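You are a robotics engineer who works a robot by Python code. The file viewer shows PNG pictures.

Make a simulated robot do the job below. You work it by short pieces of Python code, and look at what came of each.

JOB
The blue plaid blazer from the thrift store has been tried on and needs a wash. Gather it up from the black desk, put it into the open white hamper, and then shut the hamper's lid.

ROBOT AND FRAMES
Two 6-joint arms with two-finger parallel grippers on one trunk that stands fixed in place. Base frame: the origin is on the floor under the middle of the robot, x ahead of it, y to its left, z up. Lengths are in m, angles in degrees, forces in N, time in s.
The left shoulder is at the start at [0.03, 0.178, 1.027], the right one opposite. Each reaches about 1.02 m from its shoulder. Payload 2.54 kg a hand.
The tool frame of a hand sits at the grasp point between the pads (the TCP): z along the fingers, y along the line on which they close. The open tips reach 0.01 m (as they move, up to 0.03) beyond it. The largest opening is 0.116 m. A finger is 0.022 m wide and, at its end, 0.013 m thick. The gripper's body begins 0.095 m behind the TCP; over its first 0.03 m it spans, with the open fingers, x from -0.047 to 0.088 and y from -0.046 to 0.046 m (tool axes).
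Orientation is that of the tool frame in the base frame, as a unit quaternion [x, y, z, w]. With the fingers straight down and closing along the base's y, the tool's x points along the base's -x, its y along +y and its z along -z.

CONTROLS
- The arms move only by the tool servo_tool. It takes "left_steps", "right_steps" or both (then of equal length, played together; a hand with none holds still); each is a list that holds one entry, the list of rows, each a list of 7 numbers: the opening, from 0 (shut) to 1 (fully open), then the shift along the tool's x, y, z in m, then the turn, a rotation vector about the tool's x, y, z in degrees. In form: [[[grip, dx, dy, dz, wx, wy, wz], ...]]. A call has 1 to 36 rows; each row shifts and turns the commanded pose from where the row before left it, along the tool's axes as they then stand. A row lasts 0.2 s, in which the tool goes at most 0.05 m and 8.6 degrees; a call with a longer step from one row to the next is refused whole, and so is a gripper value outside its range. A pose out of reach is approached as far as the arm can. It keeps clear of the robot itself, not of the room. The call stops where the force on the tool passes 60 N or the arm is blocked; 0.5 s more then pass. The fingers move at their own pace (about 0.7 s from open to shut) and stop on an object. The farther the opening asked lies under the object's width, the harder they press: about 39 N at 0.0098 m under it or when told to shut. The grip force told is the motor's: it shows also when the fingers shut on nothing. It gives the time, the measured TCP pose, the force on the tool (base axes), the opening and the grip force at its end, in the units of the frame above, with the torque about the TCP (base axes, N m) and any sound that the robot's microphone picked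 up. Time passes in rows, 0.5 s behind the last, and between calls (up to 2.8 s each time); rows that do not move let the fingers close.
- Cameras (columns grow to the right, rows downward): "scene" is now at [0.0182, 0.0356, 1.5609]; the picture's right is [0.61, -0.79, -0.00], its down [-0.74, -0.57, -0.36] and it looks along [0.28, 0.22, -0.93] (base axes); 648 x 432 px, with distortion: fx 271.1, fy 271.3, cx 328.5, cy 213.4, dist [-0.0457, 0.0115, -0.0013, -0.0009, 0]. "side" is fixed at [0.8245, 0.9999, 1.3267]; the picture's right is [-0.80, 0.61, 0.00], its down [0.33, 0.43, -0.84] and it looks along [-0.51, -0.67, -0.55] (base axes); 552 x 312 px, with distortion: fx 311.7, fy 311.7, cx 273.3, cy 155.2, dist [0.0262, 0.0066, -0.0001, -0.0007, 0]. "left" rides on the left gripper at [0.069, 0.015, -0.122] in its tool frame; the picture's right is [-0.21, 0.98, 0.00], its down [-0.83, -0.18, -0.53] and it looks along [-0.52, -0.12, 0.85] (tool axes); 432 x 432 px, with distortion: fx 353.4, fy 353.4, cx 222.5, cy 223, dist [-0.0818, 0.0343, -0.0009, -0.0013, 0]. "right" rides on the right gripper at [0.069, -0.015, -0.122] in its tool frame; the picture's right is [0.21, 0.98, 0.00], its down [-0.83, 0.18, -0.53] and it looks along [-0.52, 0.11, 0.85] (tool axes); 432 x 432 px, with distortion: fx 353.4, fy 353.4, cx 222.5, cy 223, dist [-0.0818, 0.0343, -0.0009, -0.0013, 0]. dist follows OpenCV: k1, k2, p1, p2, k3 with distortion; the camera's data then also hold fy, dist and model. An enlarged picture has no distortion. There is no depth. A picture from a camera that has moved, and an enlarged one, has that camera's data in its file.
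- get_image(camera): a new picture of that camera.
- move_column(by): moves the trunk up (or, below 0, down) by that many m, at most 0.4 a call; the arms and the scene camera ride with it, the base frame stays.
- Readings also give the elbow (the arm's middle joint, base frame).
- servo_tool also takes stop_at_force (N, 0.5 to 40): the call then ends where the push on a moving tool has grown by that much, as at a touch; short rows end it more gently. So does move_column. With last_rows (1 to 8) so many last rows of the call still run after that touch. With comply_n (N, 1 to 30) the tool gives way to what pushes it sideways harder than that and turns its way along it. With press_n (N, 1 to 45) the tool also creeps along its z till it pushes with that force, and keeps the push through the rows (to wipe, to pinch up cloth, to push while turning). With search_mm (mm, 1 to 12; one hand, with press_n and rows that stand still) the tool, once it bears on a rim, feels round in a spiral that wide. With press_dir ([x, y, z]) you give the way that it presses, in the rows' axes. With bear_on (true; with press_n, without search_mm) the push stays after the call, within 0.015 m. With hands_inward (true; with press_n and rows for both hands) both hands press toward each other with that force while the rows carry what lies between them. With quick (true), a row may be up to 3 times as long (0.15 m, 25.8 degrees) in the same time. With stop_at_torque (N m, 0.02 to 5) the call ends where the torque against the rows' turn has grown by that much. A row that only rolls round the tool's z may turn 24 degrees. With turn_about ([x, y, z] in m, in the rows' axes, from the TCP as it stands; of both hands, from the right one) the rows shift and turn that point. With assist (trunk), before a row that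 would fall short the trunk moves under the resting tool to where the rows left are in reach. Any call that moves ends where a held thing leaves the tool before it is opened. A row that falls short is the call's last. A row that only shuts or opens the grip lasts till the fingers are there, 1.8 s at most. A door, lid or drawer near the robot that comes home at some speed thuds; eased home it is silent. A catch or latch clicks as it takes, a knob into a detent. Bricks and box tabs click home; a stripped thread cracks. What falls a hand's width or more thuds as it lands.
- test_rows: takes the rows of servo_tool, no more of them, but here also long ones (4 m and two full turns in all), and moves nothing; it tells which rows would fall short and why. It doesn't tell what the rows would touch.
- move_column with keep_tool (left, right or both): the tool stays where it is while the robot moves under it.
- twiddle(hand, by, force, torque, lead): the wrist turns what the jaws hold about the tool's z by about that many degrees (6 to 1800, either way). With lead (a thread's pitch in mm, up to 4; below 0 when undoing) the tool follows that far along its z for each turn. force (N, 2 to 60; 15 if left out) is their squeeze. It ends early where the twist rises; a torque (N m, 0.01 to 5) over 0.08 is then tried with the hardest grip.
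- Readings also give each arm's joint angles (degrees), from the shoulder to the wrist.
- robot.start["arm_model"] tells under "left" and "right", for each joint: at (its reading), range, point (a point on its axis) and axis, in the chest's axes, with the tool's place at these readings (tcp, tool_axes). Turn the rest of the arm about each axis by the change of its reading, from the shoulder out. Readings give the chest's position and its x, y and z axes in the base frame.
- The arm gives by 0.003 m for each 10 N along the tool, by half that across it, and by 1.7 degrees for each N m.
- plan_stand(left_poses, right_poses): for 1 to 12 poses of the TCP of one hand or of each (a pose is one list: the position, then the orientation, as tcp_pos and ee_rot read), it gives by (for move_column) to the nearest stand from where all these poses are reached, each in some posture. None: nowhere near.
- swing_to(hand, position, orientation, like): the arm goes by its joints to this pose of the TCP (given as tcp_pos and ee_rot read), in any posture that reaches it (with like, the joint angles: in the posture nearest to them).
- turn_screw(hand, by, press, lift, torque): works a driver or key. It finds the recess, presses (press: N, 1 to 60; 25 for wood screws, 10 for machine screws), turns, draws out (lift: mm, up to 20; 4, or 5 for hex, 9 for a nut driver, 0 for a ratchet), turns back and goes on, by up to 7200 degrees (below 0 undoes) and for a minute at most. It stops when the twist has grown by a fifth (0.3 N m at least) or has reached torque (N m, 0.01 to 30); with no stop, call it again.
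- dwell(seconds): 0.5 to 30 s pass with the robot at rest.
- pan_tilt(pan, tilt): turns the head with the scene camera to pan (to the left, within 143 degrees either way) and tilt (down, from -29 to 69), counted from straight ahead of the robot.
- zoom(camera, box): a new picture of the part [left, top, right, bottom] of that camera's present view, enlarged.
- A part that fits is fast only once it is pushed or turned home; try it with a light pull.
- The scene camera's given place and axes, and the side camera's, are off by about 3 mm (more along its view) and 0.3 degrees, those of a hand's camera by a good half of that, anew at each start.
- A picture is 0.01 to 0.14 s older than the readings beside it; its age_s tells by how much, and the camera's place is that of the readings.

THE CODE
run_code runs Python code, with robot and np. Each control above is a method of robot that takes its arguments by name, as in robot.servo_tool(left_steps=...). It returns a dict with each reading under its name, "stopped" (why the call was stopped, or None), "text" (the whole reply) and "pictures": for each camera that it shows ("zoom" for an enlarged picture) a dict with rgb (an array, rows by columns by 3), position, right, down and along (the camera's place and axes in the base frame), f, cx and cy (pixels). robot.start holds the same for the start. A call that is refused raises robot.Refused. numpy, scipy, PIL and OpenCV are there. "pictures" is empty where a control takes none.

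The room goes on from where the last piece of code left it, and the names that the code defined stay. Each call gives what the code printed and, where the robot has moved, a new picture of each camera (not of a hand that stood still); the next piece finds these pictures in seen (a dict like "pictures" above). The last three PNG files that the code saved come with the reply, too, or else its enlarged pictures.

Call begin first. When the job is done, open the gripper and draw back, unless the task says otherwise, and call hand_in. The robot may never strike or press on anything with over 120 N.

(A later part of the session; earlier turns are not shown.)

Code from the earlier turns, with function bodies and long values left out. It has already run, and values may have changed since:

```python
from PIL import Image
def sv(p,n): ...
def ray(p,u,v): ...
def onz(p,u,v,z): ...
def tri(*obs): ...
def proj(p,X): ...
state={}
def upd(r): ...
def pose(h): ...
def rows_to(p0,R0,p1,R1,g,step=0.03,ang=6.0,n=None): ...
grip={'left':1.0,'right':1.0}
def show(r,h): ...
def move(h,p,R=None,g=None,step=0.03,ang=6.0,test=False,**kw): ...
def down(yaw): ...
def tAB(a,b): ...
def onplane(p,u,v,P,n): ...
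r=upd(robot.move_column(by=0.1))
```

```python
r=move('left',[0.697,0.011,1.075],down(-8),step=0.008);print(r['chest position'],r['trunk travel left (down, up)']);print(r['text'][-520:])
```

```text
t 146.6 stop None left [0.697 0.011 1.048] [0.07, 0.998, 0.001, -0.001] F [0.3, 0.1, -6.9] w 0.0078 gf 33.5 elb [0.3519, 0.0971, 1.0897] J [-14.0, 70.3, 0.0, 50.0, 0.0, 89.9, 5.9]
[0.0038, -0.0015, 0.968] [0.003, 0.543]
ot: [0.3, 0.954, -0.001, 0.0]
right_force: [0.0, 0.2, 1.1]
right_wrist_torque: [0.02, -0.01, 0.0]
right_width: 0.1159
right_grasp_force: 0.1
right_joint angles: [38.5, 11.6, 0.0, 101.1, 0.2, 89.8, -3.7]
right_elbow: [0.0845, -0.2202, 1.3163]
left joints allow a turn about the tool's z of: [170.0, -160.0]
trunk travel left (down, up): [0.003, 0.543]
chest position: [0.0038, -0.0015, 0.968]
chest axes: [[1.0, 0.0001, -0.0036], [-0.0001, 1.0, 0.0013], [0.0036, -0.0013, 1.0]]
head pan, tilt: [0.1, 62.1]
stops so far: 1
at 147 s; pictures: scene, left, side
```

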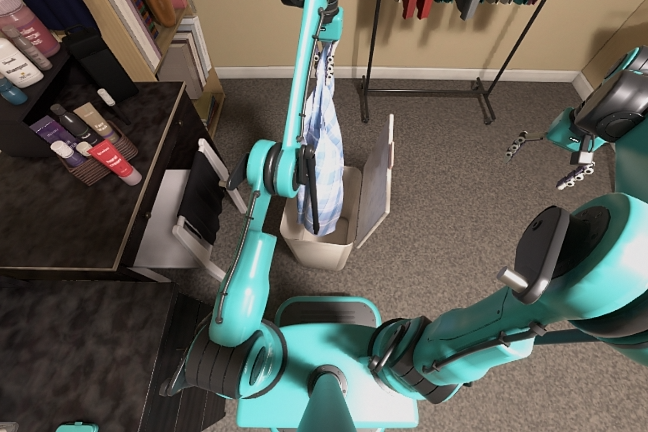

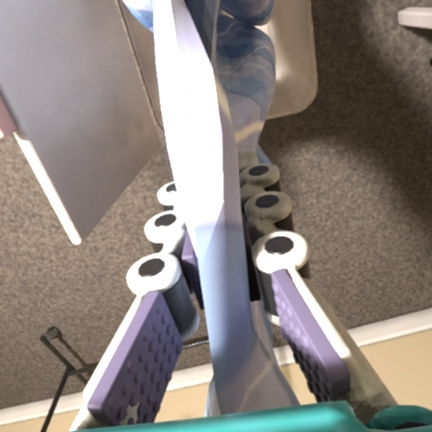

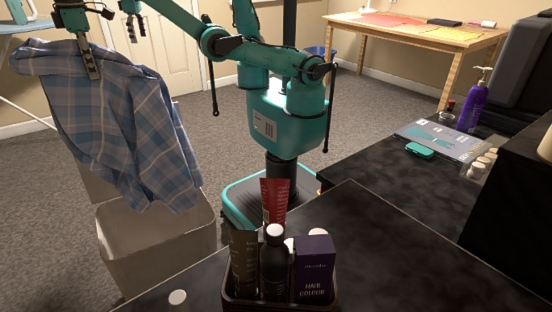

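```python
print(r['text'][:700])
r=upd(robot.move_column(by=0.2));show(r,'left');print(r['text'][-520:])
```

```text
time: 146.6
left_tcp_pos: [0.6967, 0.0115, 1.0485]
left_ee_rot: [0.07, 0.998, 0.001, -0.001]
left_force: [0.3, 0.1, -6.9]
left_wrist_torque: [-0.11, -0.32, 0.1]
left_width: 0.0078
left_grasp_force: 33.5
left_joint angles: [-14.0, 70.3, 0.0, 50.0, 0.0, 89.9, 5.9]
left_elbow: [0.3519, 0.0971, 1.0897]
left hand out of reach, approached as far as the arm can: row 3 (row 3: the arm is stretched; short by 0.004 m and 0.0 degrees)
right_tcp_pos: [0.4192, -0.4853, 1.0049]
right_ee_rot: [0.3, 0.954, -0.001, 0.0]
right_force: [0.0, 0.2, 1.1]
right_wrist_torque: [0.02, -0.01, 0.0]
right_width: 0.1159
right_grasp_force: 0.1
right_joint angles: [38.5, 11.6, 0.0, 101.1, 0.2, 89.8, -3.7]
right_elbow: [0.08
t 152.8 stop None left [0.7   0.011 1.252] [0.071, 0.997, 0.001, -0.003] F [1.1, -0.4, -8.1] w 0.0078 gf 33.5 elb [0.3433, 0.0998, 1.3064] J [-14.0, 66.0, 0.0, 53.3, 0.0, 90.0, 5.8]
.0998, 1.3064]
right_tcp_pos: [0.4203, -0.485, 1.2035]
right_ee_rot: [0.3, 0.954, -0.001, 0.0]
right_force: [-0.2, -1.1, -0.3]
right_wrist_torque: [-0.03, -0.01, -0.01]
right_width: 0.1159
right_grasp_force: 0.1
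right_joint angles: [38.5, 11.4, 0.0, 100.0, 0.2, 89.8, -3.6]
right_elbow: [0.0847, -0.2225, 1.5092]
trunk travel left (down, up): [-0.208, 0.332]
chest position: [0.005, -0.0021, 1.161]
chest axes: [[1.0, 0.0, -0.0042], [0.0, 1.0, 0.0014], [0.0042, -0.0014, 1.0]]
head pan, tilt: [0.1, 62.1]
stops so far: 1
at 153 s; pictures: scene, right, left, side
```

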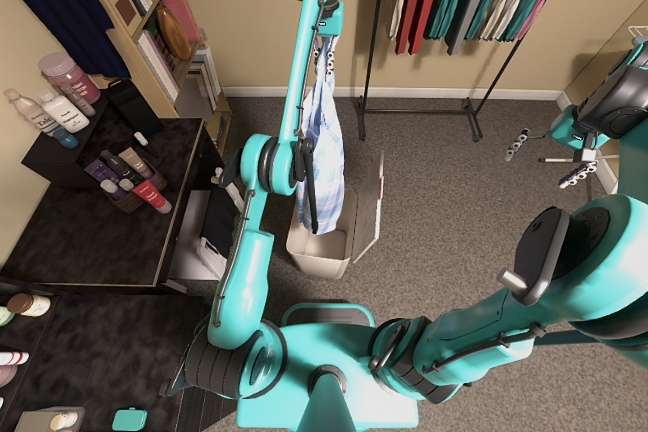

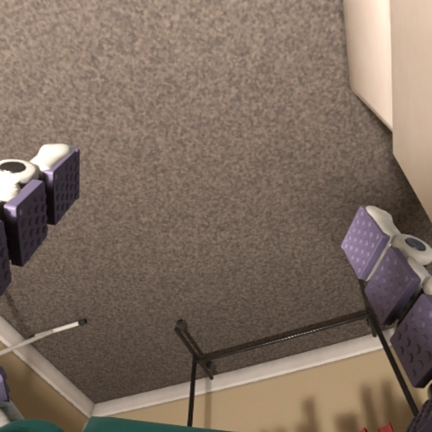

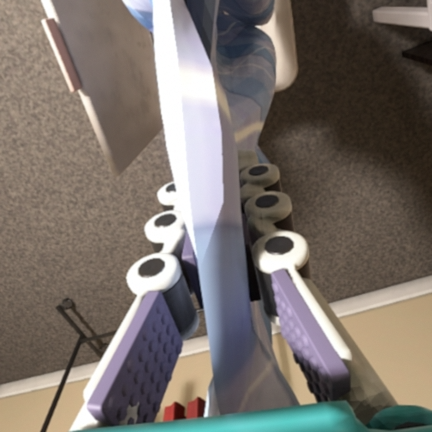

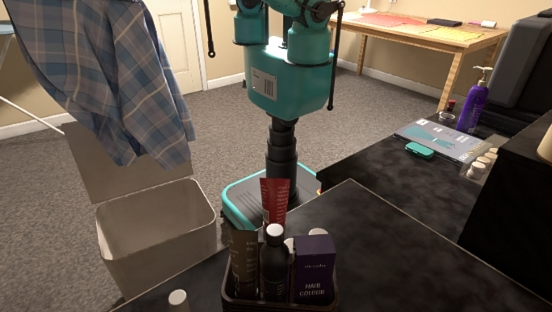

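```python
r=upd(robot.move_column(by=0.25));show(r,'left');print(r['chest position'])
def fk(j2,j4):
    a,b=np.radians([j2,j4]);return np.array([0.3536*np.sin(a)+0.3265*np.sin(b)+0.1,0.3536*np.cos(a)+0.3265*np.cos(b)-0.245])
J=state['left_joint angles'];p0,R0=pose('left')
u=np.array([np.cos(np.radians(J[0])),np.sin(np.radians(J[0])),0])
f0=fk(J[1],J[3])
js=list(zip(np.linspace(J[1],82,6)[1:],np.linspace(J[3],68,6)[1:]))+[(82,j) for j in (72,76,80,84,88,92,96,100)]+[(79,103),(75,105)]
pts=[p0+u*(fk(*j)-f0)[0]+np.array([0,0,(fk(*j)-f0)[1]]) for j in js]
def path_rows(p0,R0,pts,g):
    rows=[];q=p0
    for p in pts: rows.append([g,*map(float,R0.inv().apply(p-q)),0,0,0]);q=p
    return rows
rows=path_rows(p0,R0,pts,0.0)
print(np.array(pts));print(robot.test_rows(left_steps=[rows])['text'])
```

```text
t 158.9 stop None left [0.698 0.011 1.504] [0.07, 0.998, 0.0, -0.001] F [-0.6, -0.3, -7.4] w 0.0078 gf 33.2 elb [0.3534, 0.0955, 1.539] J [-14.0, 70.0, 0.0, 49.7, 0.0, 89.9, 5.9]
[0.0055, -0.0019, 1.4188]
[[ 0.715  0.007  1.473]
 [ 0.731  0.003  1.442]
 [ 0.744 -0.001  1.41 ]
 [ 0.757 -0.004  1.377]
 [ 0.767 -0.006  1.343]
 [ 0.775 -0.008  1.322]
 [ 0.781 -0.01   1.3  ]
 [ 0.785 -0.011  1.277]
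 [ 0.789 -0.012  1.255]
 [ 0.79  -0.012  1.232]
 [ 0.79  -0.012  1.209]
 [ 0.789 -0.012  1.187]
 [ 0.785 -0.011  1.164]
 [ 0.779 -0.009  1.166]
 [ 0.771 -0.007  1.178]]
left hand would fall short: row 8 (row 8: the arm is stretched; short by 0.023 m and 0.0 degrees; another posture of the arm reaches the last pose; with assist the robot looks for a place from which the rows are in reach)
at 159 s; pictures: scene, right, left, side
```

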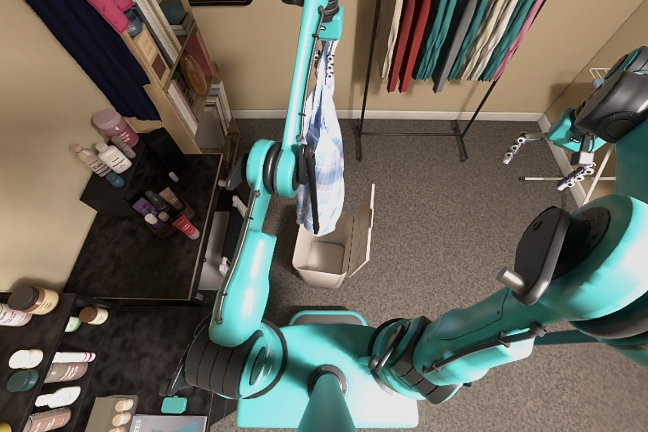

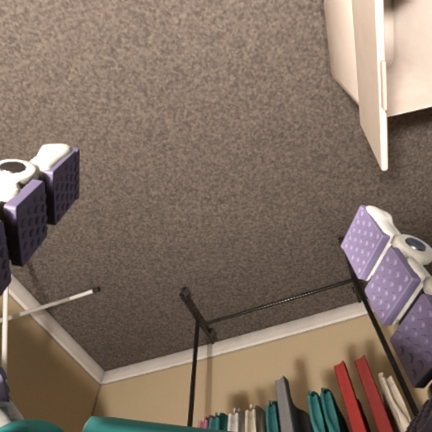

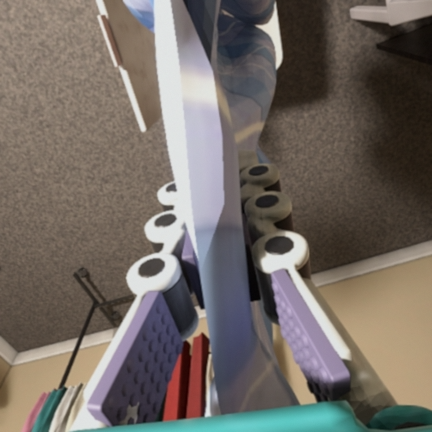

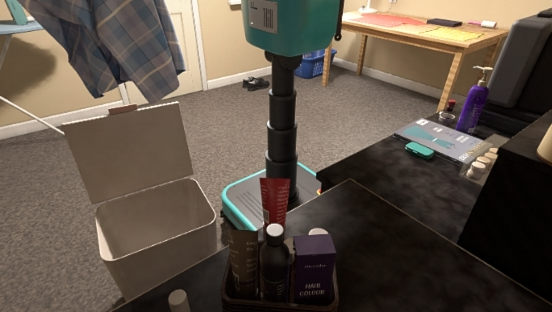

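```python
for dr in (0.001,0.002,0.004,0.006,0.01):
    pts2=[p-u*dr*min(1,(i+1)/5) for i,p in enumerate(pts)]
    print(dr,robot.test_rows(left_steps=[path_rows(p0,R0,pts2,0.0)])['text'])
```

```text
0.001 left hand would fall short: row 8 (row 8: the arm is stretched; short by 0.012 m and 0.0 degrees; another posture of the arm reaches the last pose; with assist the robot looks for a place from which the rows are in reach)
0.002 left hand would fall short: row 8 (row 8: the arm is stretched; short by 0.007 m and 0.0 degrees; another posture of the arm reaches the last pose; with assist the robot looks for a place from which the rows are in reach)
0.004 every row is in reach
0.006 every row is in reach
0.01 left hand would fall short: row 5 (row 5: joint 2 at its end (1 is at the shoulder); short by 0.012 m and 0.0 degrees; another posture of the arm reaches the last pose; with assist the robot looks for a place from which the rows are in reach)
at 162 s; pictures: scene, side
```

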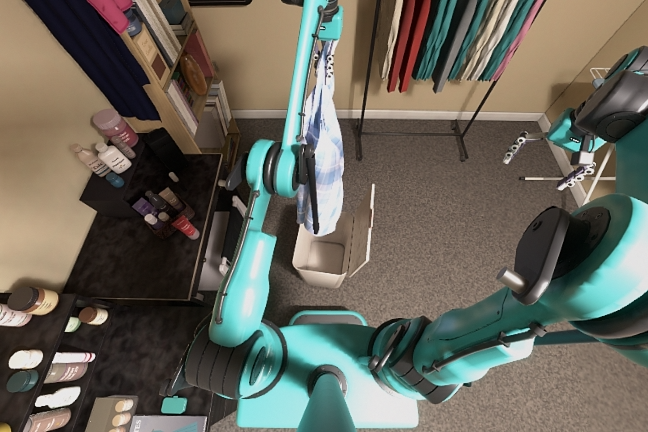

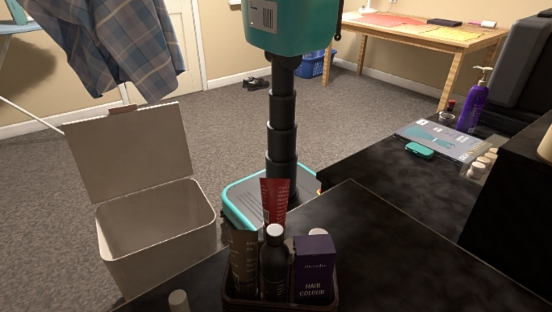

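```python
for dr in (0.003,0.004):
    pts2=[p-u*dr*min(1,(i+1)/5) for i,p in enumerate(pts)][:13]
    fine=[];q=p0
    for p in pts2: fine+= [(q+p)/2,p];q=p
    rows=path_rows(p0,R0,fine,0.0)
    t=robot.test_rows(left_steps=[rows])['text'];print(dr,t)
    if t.startswith('every'): break
if not t.startswith('every'): rows=path_rows(p0,R0,pts2,0.0)
r=upd(robot.servo_tool(left_steps=[rows]));show(r,'left');print(r['text'])
```

```text
0.003 every row is in reach
t 170.2 stop None left [ 0.782 -0.008  1.161] [0.071, 0.997, 0.0, -0.001] F [-0.1, -1.3, -7.0] w 0.0078 gf 33.5 elb [0.3699, 0.0931, 1.4752] J [-14.0, 80.8, 0.0, 101.1, 0.0, 89.8, 5.8]
time: 170.2
left_tcp_pos: [0.7817, -0.0083, 1.1609]
left_ee_rot: [0.071, 0.997, 0.0, -0.001]
left_force: [-0.1, -1.3, -7.0]
left_wrist_torque: [-0.06, -0.37, 0.06]
left_width: 0.0078
left_grasp_force: 33.5
left_joint angles: [-14.0, 80.8, 0.0, 101.1, 0.0, 89.8, 5.8]
left_elbow: [0.3699, 0.0931, 1.4752]
right_tcp_pos: [0.4198, -0.4864, 1.4555]
right_ee_rot: [0.3, 0.954, -0.001, 0.0]
right_force: [-0.2, -0.4, 0.3]
right_wrist_torque: [-0.01, -0.02, -0.02]
right_width: 0.1159
right_grasp_force: 0.1
right_joint angles: [38.6, 11.3, 0.0, 100.7, 0.2, 89.8, -3.8]
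right_elbow: [0.0845, -0.2219, 1.7631]
left joints allow a turn about the tool's z of: [170.0, -160.0]
trunk travel left (down, up): [-0.465, 0.075]
chest position: [0.0052, -0.0028, 1.4166]
chest axes: [[1.0, 0.0, -0.0041], [0.0, 1.0, 0.0014], [0.0041, -0.0014, 1.0]]
head pan, tilt: [0.1, 62.1]
stops so far: 1
at 170 s; pictures: scene, left, side
```

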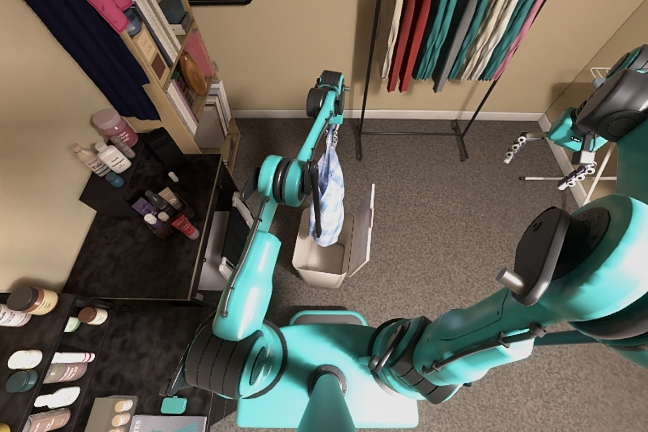

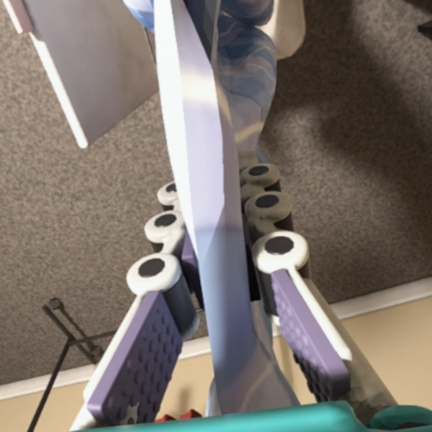

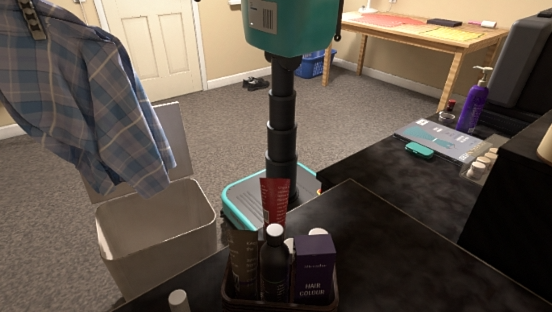

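```python
r=move('left',[0.735,0.005,1.16],down(-8),step=0.008)
r=upd(robot.dwell(seconds=1))
r=upd(robot.move_column(by=-0.25));show(r,'left')
zs=robot.zoom(camera='scene',box=[240,120,420,300])['pictures']['zoom'];sv(zs,'a.png')
zd=robot.zoom(camera='side',box=[0,60,260,310])['pictures']['zoom'];sv(zd,'b.png')
```

```text
t 175.2 stop None left [0.736 0.003 1.16 ] [0.07, 0.998, 0.0, -0.001] F [0.6, 1.0, -7.5] w 0.0078 gf 33.2 elb [0.3479, 0.1002, 1.5522] J [-13.8, 67.7, 0.0, 115.8, 0.0, 89.8, 5.8]
t 181.1 stop None left [0.735 0.004 0.911] [0.069, 0.998, 0.0, 0.0] F [-1.0, 0.6, -7.6] w 0.0078 gf 32.9 elb [0.3496, 0.0992, 1.3045] J [-13.8, 68.0, 0.0, 116.0, 0.0, 89.8, 5.8]
at 182 s; pictures: scene, right, left, side, a.png, b.png
```

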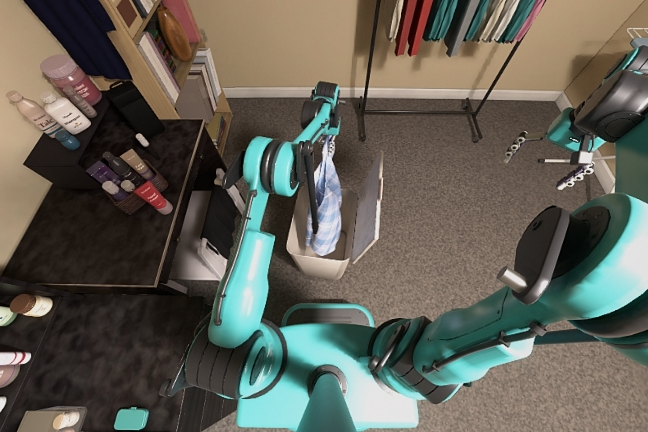

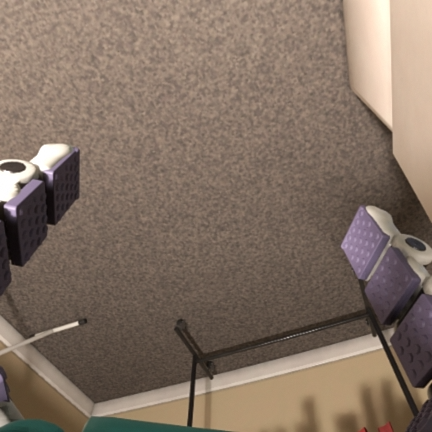

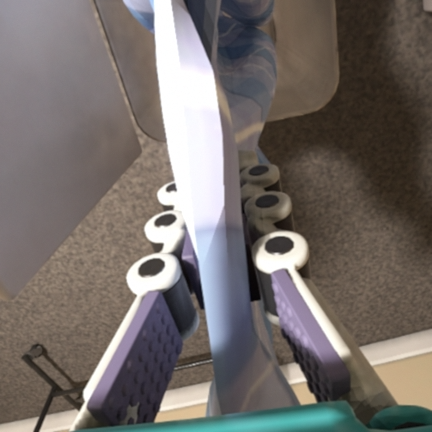

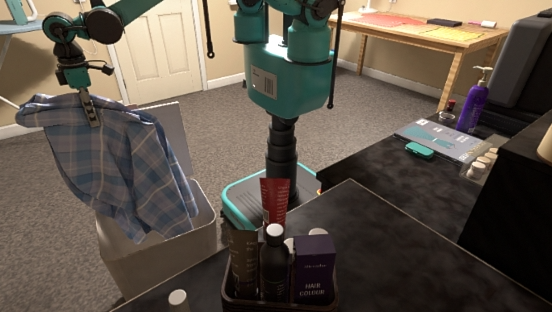

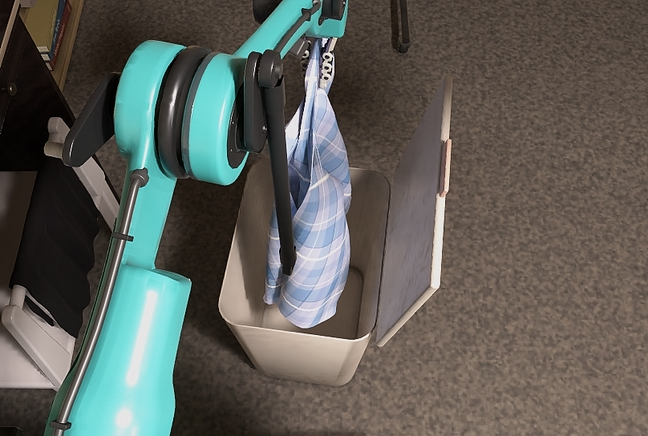

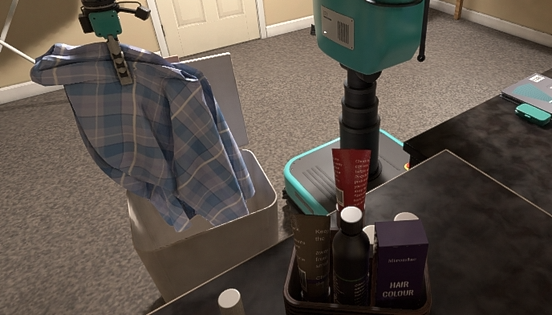

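```python
r=move('left',[0.685,0.016,0.89],down(-8),step=0.01)
r=upd(robot.move_column(by=-0.15));show(r,'left')
r=move('left',[0.655,0.021,0.70],down(-8),step=0.01)
zs=robot.zoom(camera='scene',box=[240,120,420,300])['pictures']['zoom'];sv(zs,'a.png')
zd=robot.zoom(camera='side',box=[20,80,260,310])['pictures']['zoom'];sv(zd,'b.png')
```

```text
t 184.4 stop None left [0.685 0.017 0.889] [0.069, 0.998, 0.0, -0.001] F [0.1, -0.5, -7.9] w 0.0078 gf 33.2 elb [0.3322, 0.103, 1.3366] J [-13.9, 61.8, 0.0, 127.6, 0.0, 89.8, 5.8]
t 187.2 stop None left [0.684 0.018 0.74 ] [0.069, 0.998, 0.0, 0.0] F [0.5, 0.3, -7.7] w 0.0078 gf 33.1 elb [0.3306, 0.1037, 1.1883] J [-13.8, 61.5, 0.0, 127.6, 0.0, 89.8, 5.8]
t 189.1 stop None left [0.655 0.021 0.701] [0.069, 0.998, 0.0, 0.0] F [0.0, 0.8, -6.9] w 0.0078 gf 32.8 elb [0.3354, 0.1032, 1.1788] J [-14.1, 62.5, 0.0, 135.8, 0.0, 89.8, 6.1]
at 189 s; pictures: scene, right, left, side, a.png, b.png
```

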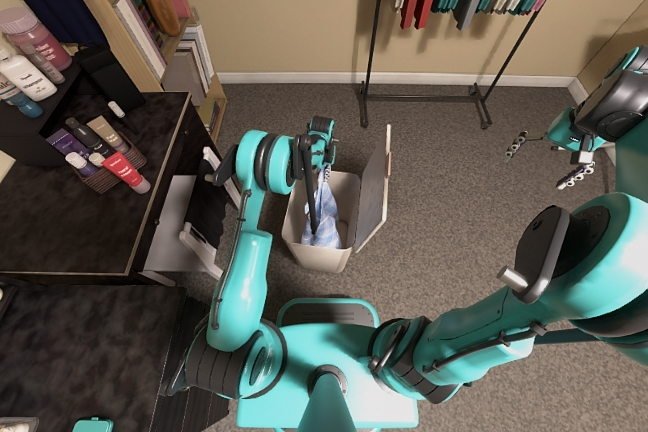

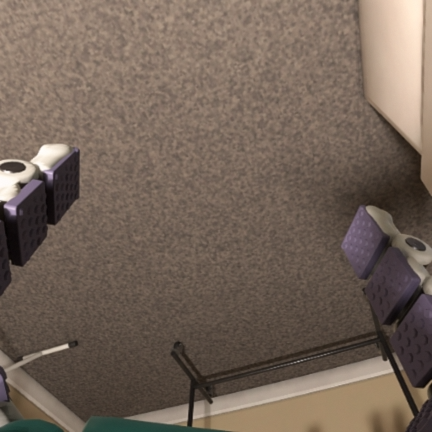

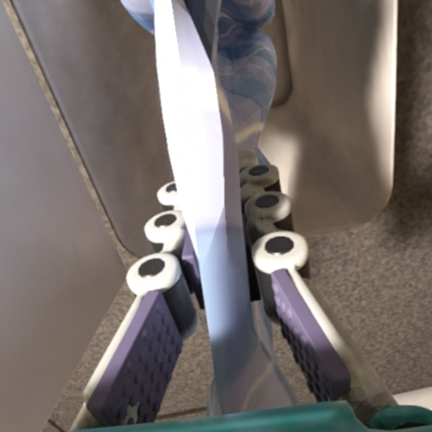

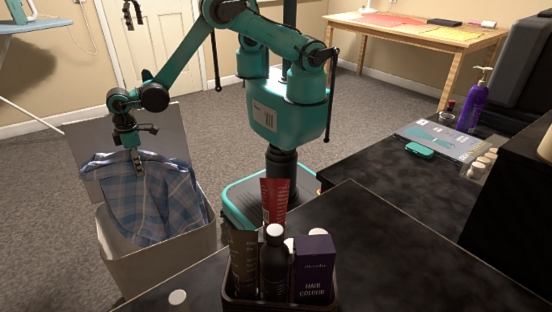

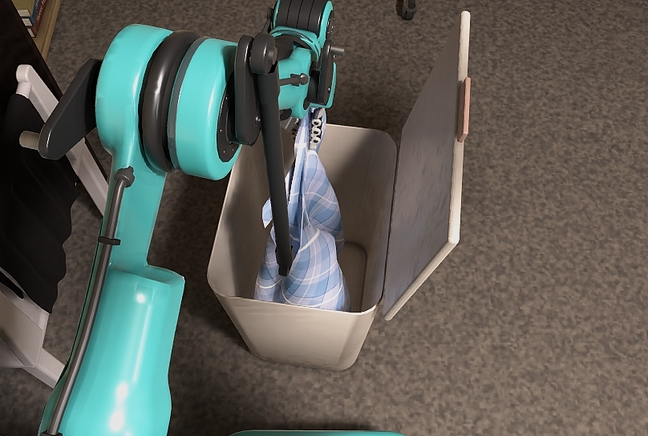

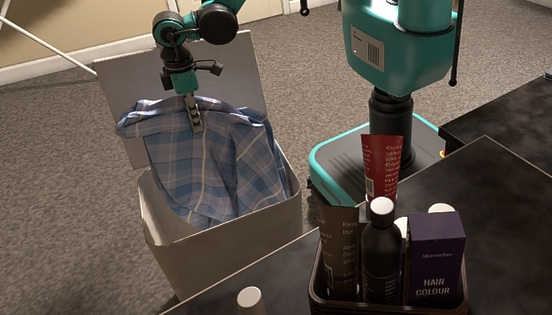

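```python
print(state['trunk travel left (down, up)'])
r=upd(robot.move_column(by=-0.04));show(r,'left')
move('left',[0.632,0.024,0.52],down(-8),step=0.01,test=True)
r=move('left',[0.635,0.024,0.56],down(-8),step=0.01)
zs=robot.zoom(camera='scene',box=[240,120,420,300])['pictures']['zoom'];sv(zs,'a.png')
zd=robot.zoom(camera='side',box=[20,80,260,310])['pictures']['zoom'];sv(zd,'b.png')
```

```text
[-0.065, 0.475]
t 193.0 stop None left [0.657 0.02  0.66 ] [0.069, 0.998, 0.0, 0.0] F [-0.4, 1.0, -7.2] w 0.0078 gf 32.9 elb [0.334, 0.0998, 1.14] J [-14.2, 62.6, 0.0, 135.7, 0.0, 89.8, 6.1]
every row is in reach
t 195.9 stop None left [0.635 0.026 0.559] [0.073, 0.997, -0.001, 0.001] F [-0.3, -0.7, -6.7] w 0.0078 gf 33.4 elb [0.3584, 0.0945, 1.0789] J [-14.0, 73.6, 0.0, 146.4, 0.1, 89.7, 5.7]
at 196 s; pictures: scene, right, left, side, a.png, b.png
```

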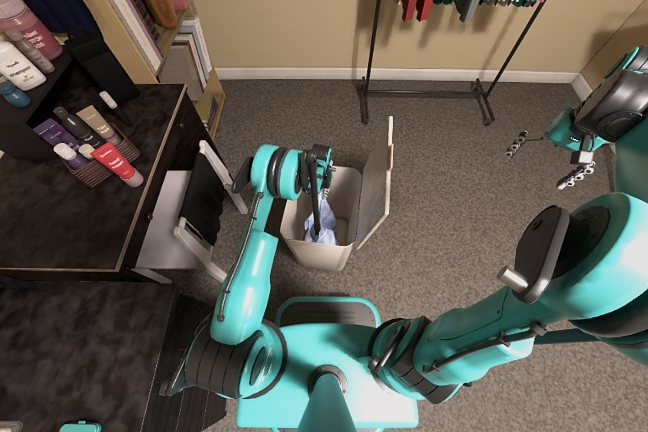

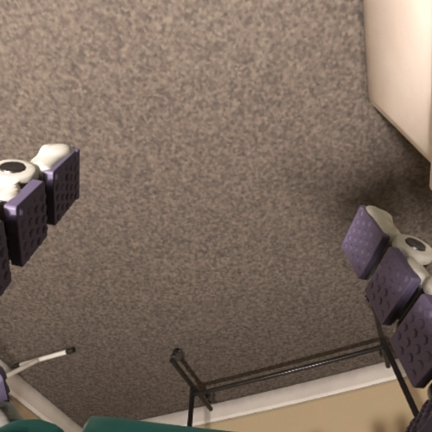

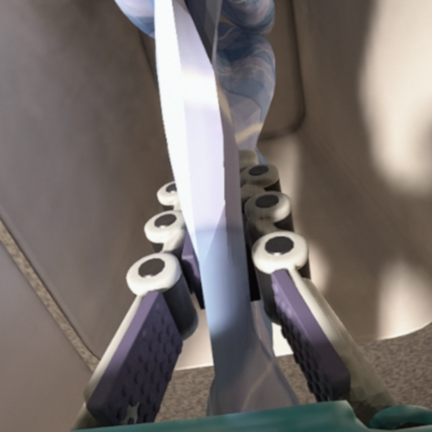

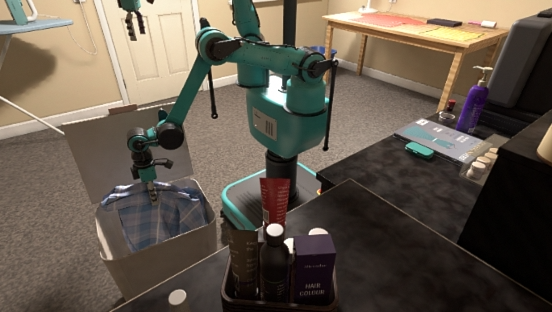

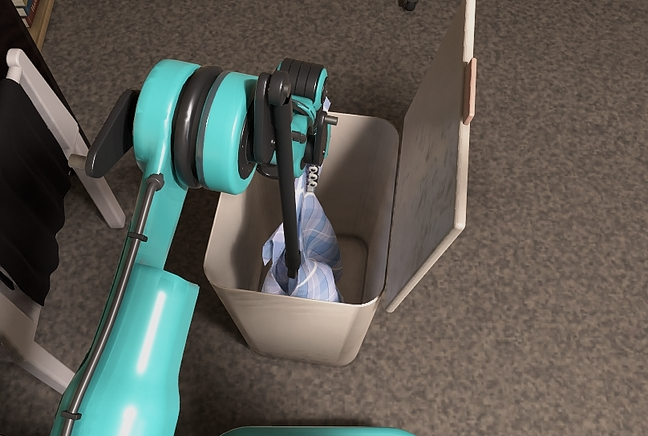

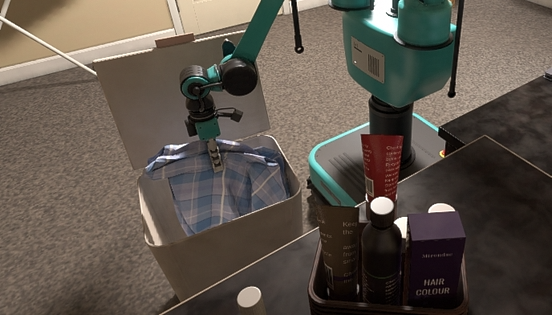

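```python
t=move('left',[0.615,0.028,0.47],down(-8),step=0.01,test=True)
if t['text'].startswith('every'):
    r=move('left',[0.615,0.028,0.47],down(-8),step=0.01)
else:
    r=move('left',[0.62,0.027,0.50],down(-8),step=0.01)
zs=robot.zoom(camera='scene',box=[240,120,420,300])['pictures']['zoom'];sv(zs,'a.png')
zd=robot.zoom(camera='side',box=[40,110,260,290])['pictures']['zoom'];sv(zd,'b.png')
```

```text
left hand would fall short: row 9, 10 (row 9: joint 2 at its end (1 is at the shoulder); short by 0.003 m and 0.0 degrees; no clear posture reaches the last pose from here; it does with the tool turned by [-2.0, -15.0, 0.0] degrees about the base axes; with assist the robot looks for a place from which the rows are in reach)
t 198.3 stop None left [0.62  0.026 0.5  ] [0.068, 0.998, 0.001, 0.0] F [1.2, 0.0, -5.5] w 0.0078 gf 33.5 elb [0.3704, 0.0914, 1.0345] J [-14.5, 81.1, 0.0, 151.0, -0.2, 89.9, 6.7]
at 199 s; pictures: scene, left, side, a.png, b.png
```

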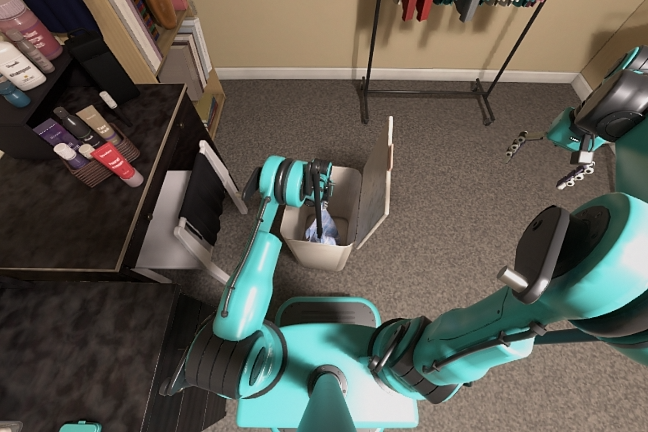

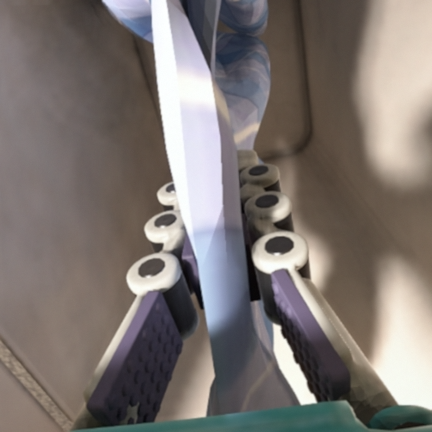

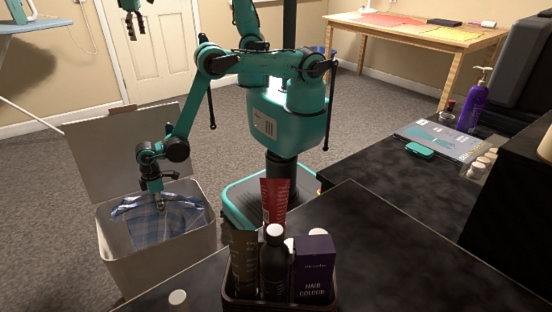

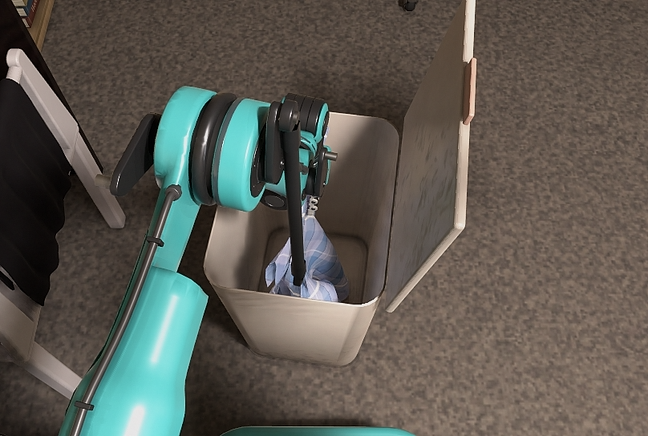

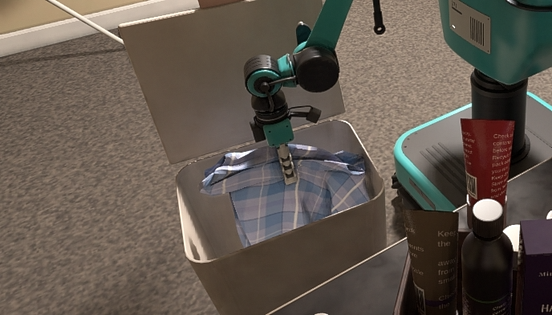

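```python
rows=[[float(g),0,0,0,0,0,0] for g in np.linspace(0.12,0.8,8)]+[[0.8,0,0,0,0,0,0]]*5
r=upd(robot.servo_tool(left_steps=[rows]));grip['left']=0.8;show(r,'left');print(r['text'][-300:])
r=move('left',[0.58,0.035,0.66],down(-8),step=0.02)
zd=robot.zoom(camera='side',box=[40,110,260,290])['pictures']['zoom'];sv(zd,'b.png')
```

```text
t 202.0 stop None left [0.62  0.026 0.499] [0.068, 0.998, 0.003, 0.002] F [0.2, -0.3, 0.1] w 0.0923 gf 0.1 elb [0.3669, 0.092, 1.0335] J [-14.6, 81.1, 0.0, 151.2, -0.4, 89.7, 6.8]
: [0.0867, -0.2241, 1.3271]
left joints allow a turn about the tool's z of: [170.0, -160.0]
trunk travel left (down, up): [-0.025, 0.515]
chest position: [0.0031, -0.0021, 0.979]
chest axes: [[1.0, 0.0, -0.0031], [0.0, 1.0, 0.0013], [0.0031, -0.0013, 1.0]]
head pan, tilt: [0.1, 62.1]
stops so far: 1
t 204.5 stop None left [0.578 0.035 0.66 ] [0.072, 0.997, 0.0, -0.003] F [-0.8, -1.1, -0.5] w 0.0923 gf 0.0 elb [0.3104, 0.1048, 1.1838] J [-14.6, 54.8, 0.0, 147.3, 0.1, 90.1, 6.3]
at 204 s; pictures: scene, left, side, b.png
```

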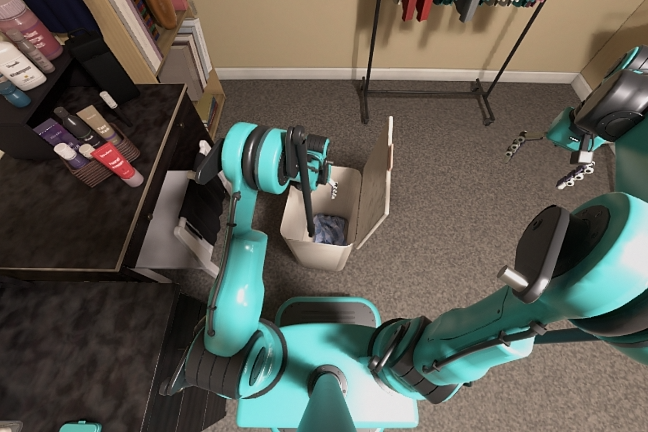

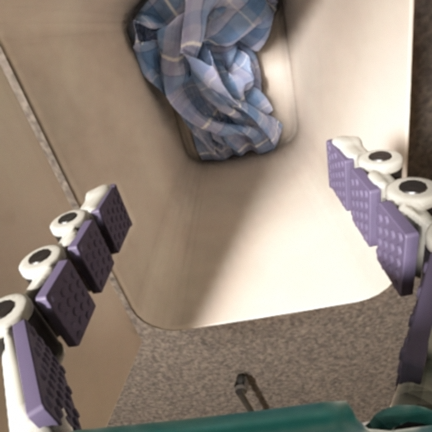

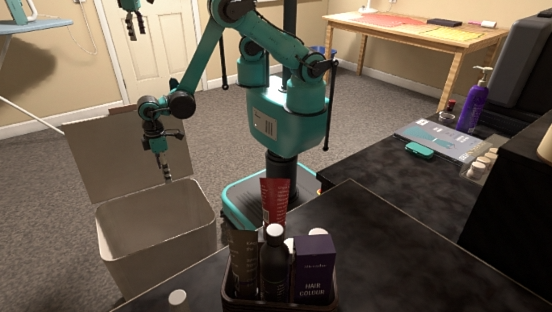

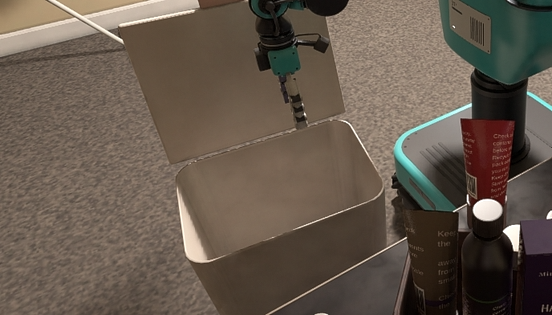

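```python
r=move('left',[0.52,0.10,0.92],down(-8),g=1.0)
r=move('left',[0.47,-0.10,1.0],down(-8),g=1.0)
A=robot.get_image(camera='left')['pictures']['left']
zd=robot.zoom(camera='side',box=[50,85,230,265])['pictures']['zoom']
r=move('left',[0.48,0.12,0.92],down(-30),g=1.0)
B=robot.get_image(camera='left')['pictures']['left']
Image.fromarray(np.hstack([A['rgb'],B['rgb']])).resize((1728,864),Image.LANCZOS).save('a.png')
zd=robot.zoom(camera='side',box=[55,92,230,210])['pictures']['zoom'];Image.fromarray(zd['rgb']).resize((1104,624),Image.LANCZOS).save('b.png')
zs=robot.zoom(camera='scene',box=[270,105,420,275])['pictures']['zoom'];Image.fromarray(zs['rgb']).resize((1296,864),Image.LANCZOS).save('c.png')
print(zd['rgb'].shape,zs['rgb'].shape)
```

```text
t 207.0 stop None left [0.521 0.1   0.921] [0.069, 0.998, -0.003, 0.0] F [0.2, 1.2, 0.0] w 0.1155 gf 0.1 elb [0.1322, 0.1638, 1.315] J [-8.7, 17.2, 0.0, 117.1, 0.3, 89.8, 0.8]
t 209.2 stop None left [ 0.471 -0.098  0.995] [0.068, 0.998, 0.002, 0.0] F [-0.6, -0.7, -0.4] w 0.1155 gf 0.0 elb [0.1144, 0.1246, 1.3206] J [-32.2, 16.4, 0.0, 103.1, -0.2, 90.0, 24.3]
t 211.5 stop None left [0.481 0.119 0.92 ] [0.258, 0.966, -0.005, -0.001] F [0.3, 0.3, -0.7] w 0.1155 gf 0.0 elb [0.098, 0.1718, 1.3271] J [-7.1, 10.9, 0.0, 119.4, 0.5, 89.9, -22.8]
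(315, 552, 3) (436, 648, 3)
at 211 s; pictures: scene, left, side, a.png, b.png, c.png
```

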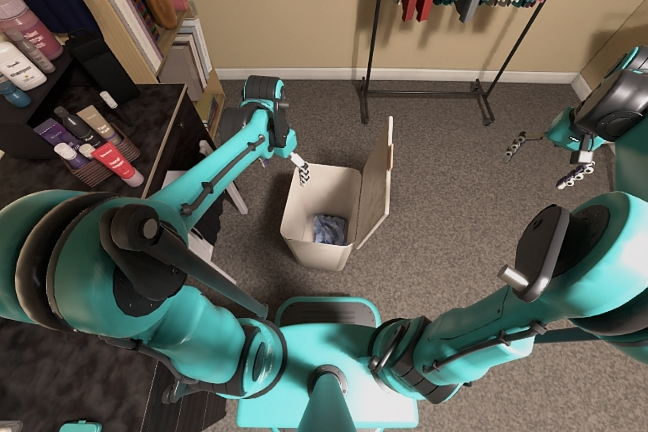

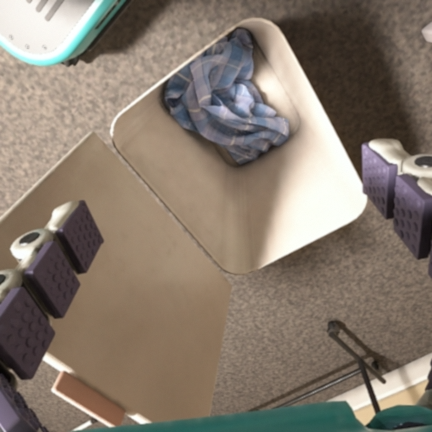

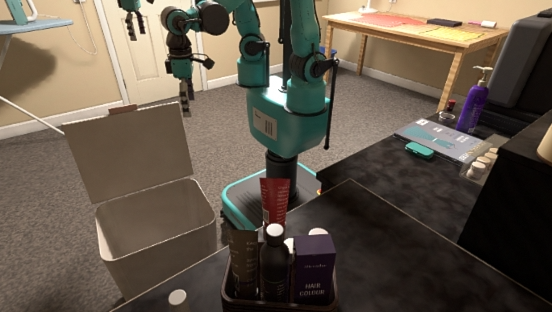

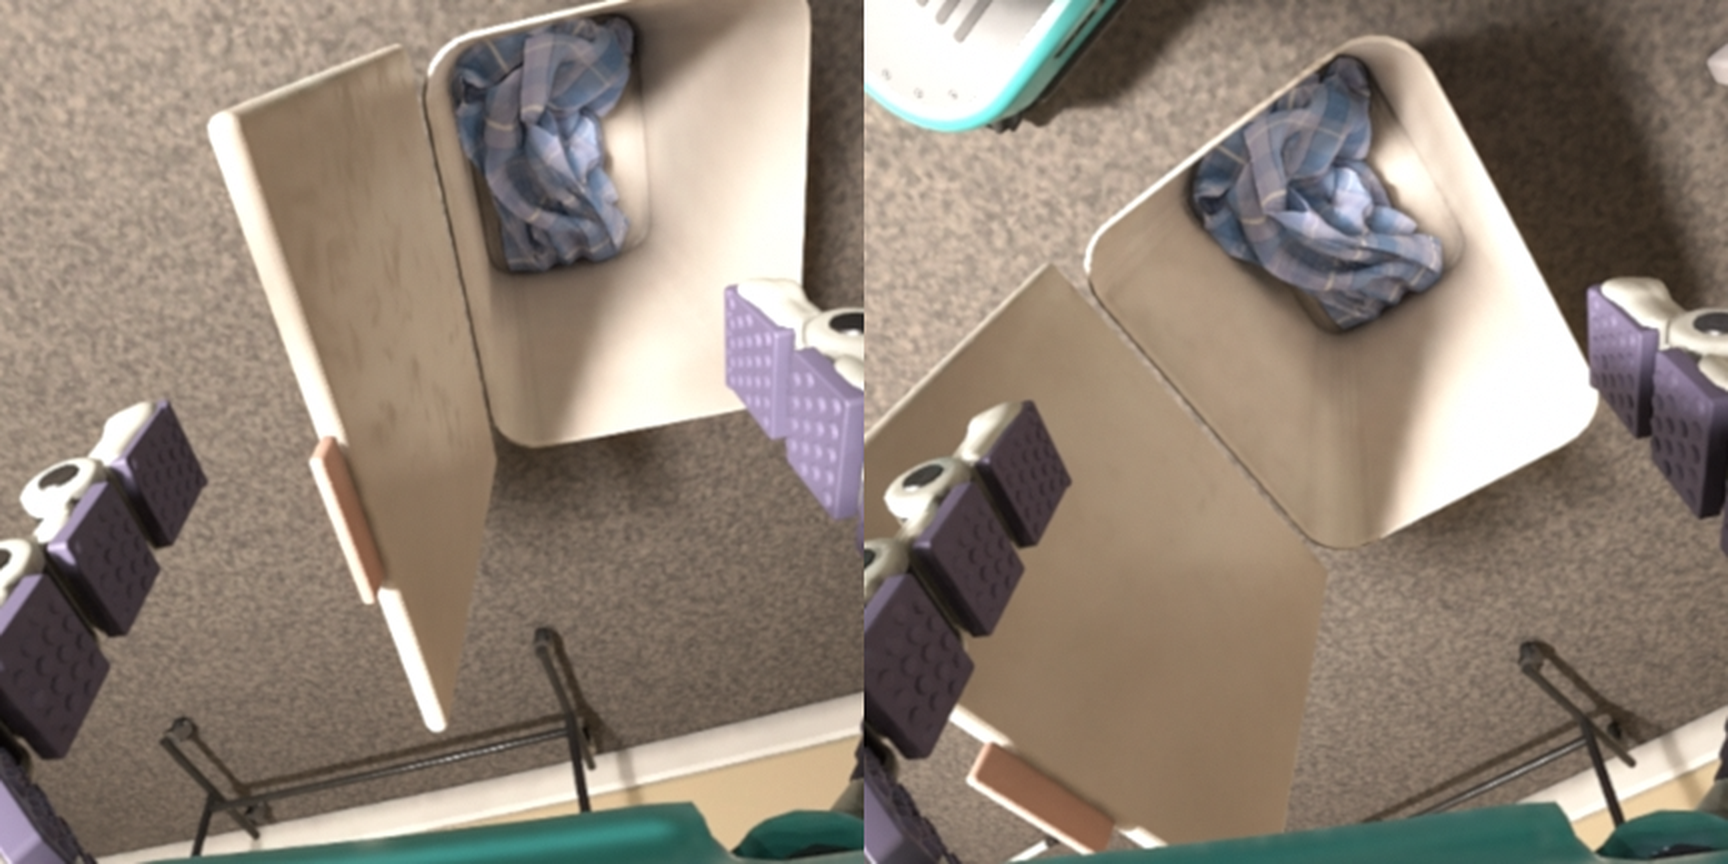

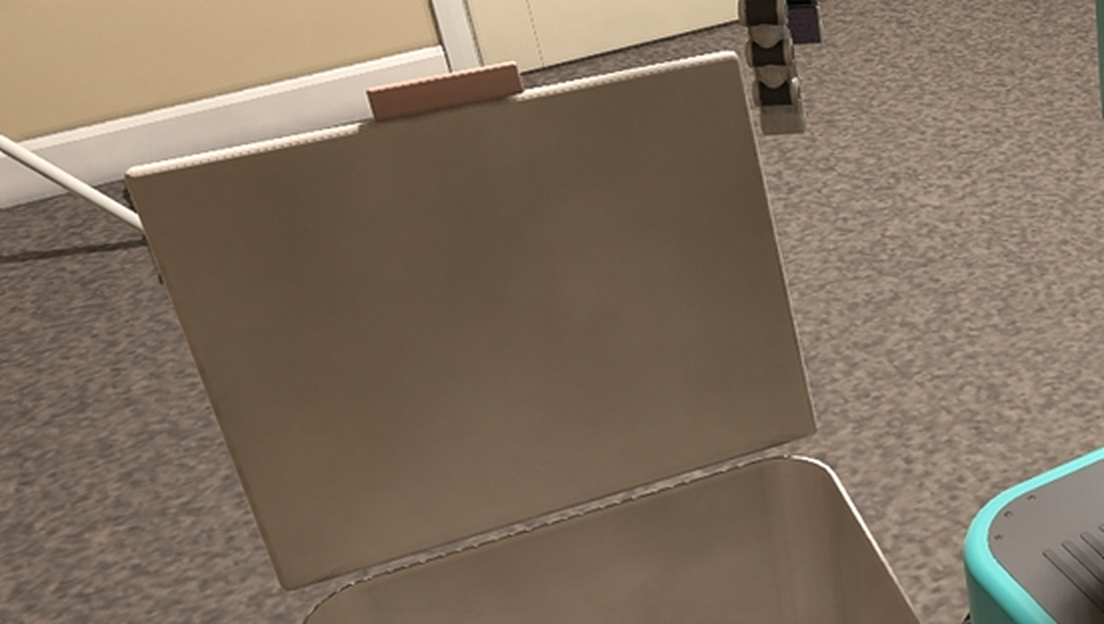

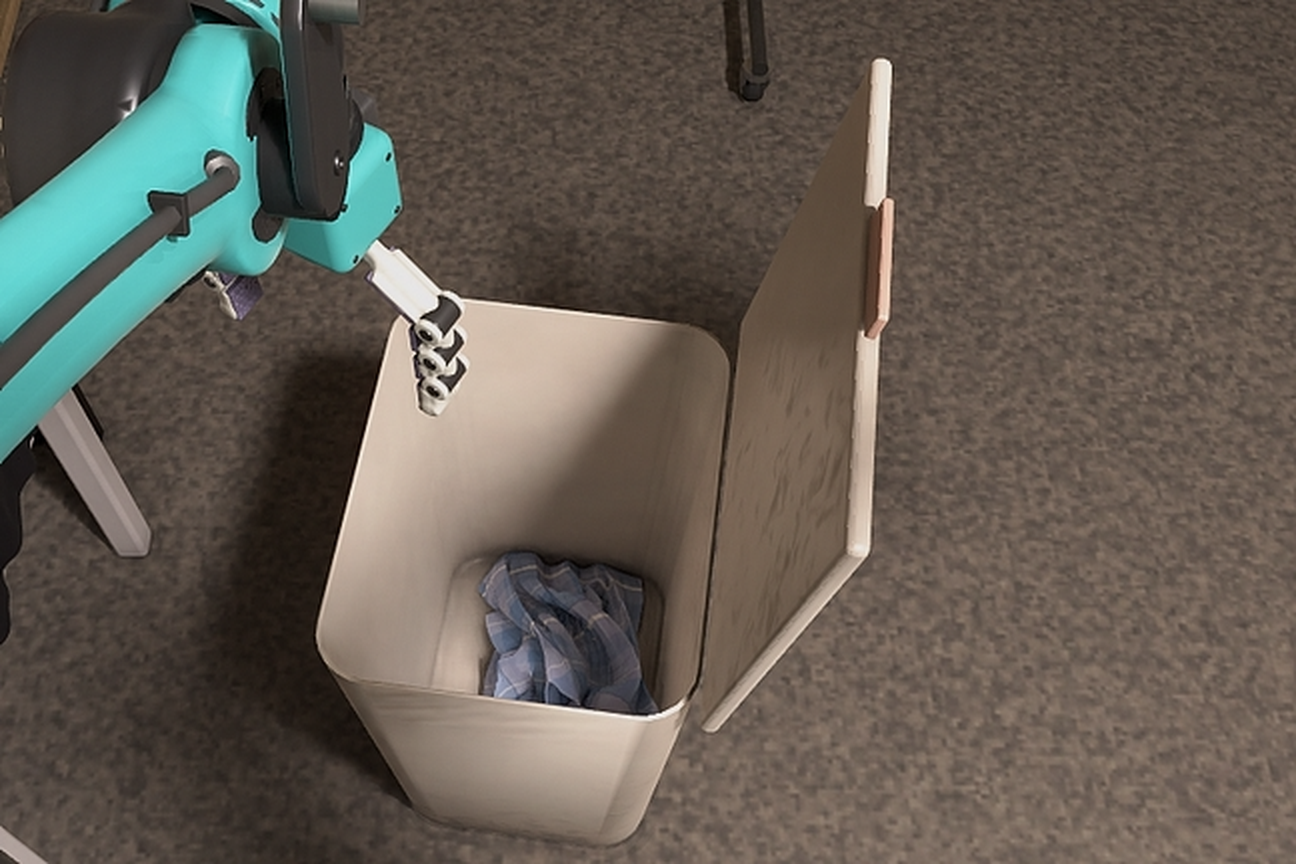

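```python
a=lambda u,v:(A,u/2,v/2); b=lambda u,v:(B,(u-864)/2,v/2)
d=lambda u,v:(zd,u/2,v*315/624); s=lambda u,v:(zs,u/2,v*436/864)
P={}
P['bn']=tri(a(401,45),b(1051,264),d(817,432),s(705,728))
P['bf']=tri(a(496,460),b(1327,570),d(286,590),s(742,324))
P['tn']=tri(a(222,122),d(735,55),s(860,550))
P['tf']=tri(a(436,725),d(129,173),s(881,63))
P['tabn']=tri(a(316,460),b(972,778),d(515,65),s(883,322))
P['tabf']=tri(a(369,600),d(368,91),s(888,202))
for k,v in P.items(): print(k,v)
H=(P['bn'][0]+P['bf'][0])/2
ex=(P['bf'][0]-P['bn'][0])+(P['tf'][0]-P['tn'][0]);ex[2]=0;ex/=np.linalg.norm(ex);ez=np.array([0,0,1.]);ey=np.cross(ez,ex)
print(H,ex,np.degrees(np.arctan2(ex[1],ex[0])))
loc=lambda X:np.array([(X-H)@ex,(X-H)@ey,(X-H)@ez])
for k,v in P.items(): print(k,loc(v[0]))
for z in (0.47,0.48,0.49):
  print(z,'rim front',loc(onz(*s(355,480),z)),loc(onz(*a(806,150),z)),loc(onz(*b(1510,220),z)),loc(onz(*d(880,555),z)),'back',loc(onz(*s(717,520),z)),loc(onz(*a(458,260),z)),loc(onz(*b(1200,425),z)),loc(onz(*d(560,515),z)))
```

```text
bn (array([ 0.419, -0.112,  0.489]), [0.005, 0.0033, 0.0055, 0.0024])
bf (array([ 0.82 , -0.166,  0.486]), [0.0047, 0.0048, 0.0067, 0.0029])
tn (array([ 0.412, -0.173,  0.811]), [0.0035, 0.0031, 0.0006])
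tf (array([ 0.813, -0.229,  0.808]), [0.005, 0.0046, 0.0009])
tabn (array([ 0.563, -0.199,  0.831]), [0.0026, 0.002, 0.0048, 0.0005])
tabf (array([ 0.66 , -0.213,  0.832]), [0.004, 0.0044, 0.0005])
[ 0.62  -0.139  0.487] [ 0.991 -0.137  0.   ] -7.849222757338512
bn [-0.202 -0.001  0.001]
bf [ 0.202  0.001 -0.001]
tn [-0.201 -0.062  0.323]
tf [ 0.203 -0.063  0.321]
tabn [-0.047 -0.067  0.343]
tabf [ 0.05  -0.067  0.345]
0.47 rim front [-0.001  0.326 -0.017] [-0.055  0.328 -0.017] [-0.021  0.325 -0.017] [-0.195  0.154 -0.017] back [ 0.002  0.005 -0.017] [-0.021  0.006 -0.017] [-0.011 -0.003 -0.017] [ 0.012 -0.02  -0.017]
0.48 rim front [-0.007  0.323 -0.007] [-0.057  0.324 -0.007] [-0.024  0.324 -0.007] [-0.193  0.166 -0.007] back [-0.004  0.005 -0.007] [-0.024  0.007 -0.007] [-0.015  0.002 -0.007] [ 0.013 -0.006 -0.007]
0.49 rim front [-0.013  0.321  0.003] [-0.06   0.319  0.003] [-0.028  0.323  0.003] [-0.19   0.178  0.003] back [-0.009  0.006  0.003] [-0.027  0.007  0.003] [-0.019  0.007  0.003] [0.013 0.007 0.003]
at 211 s; pictures: none, as the robot has not moved
```

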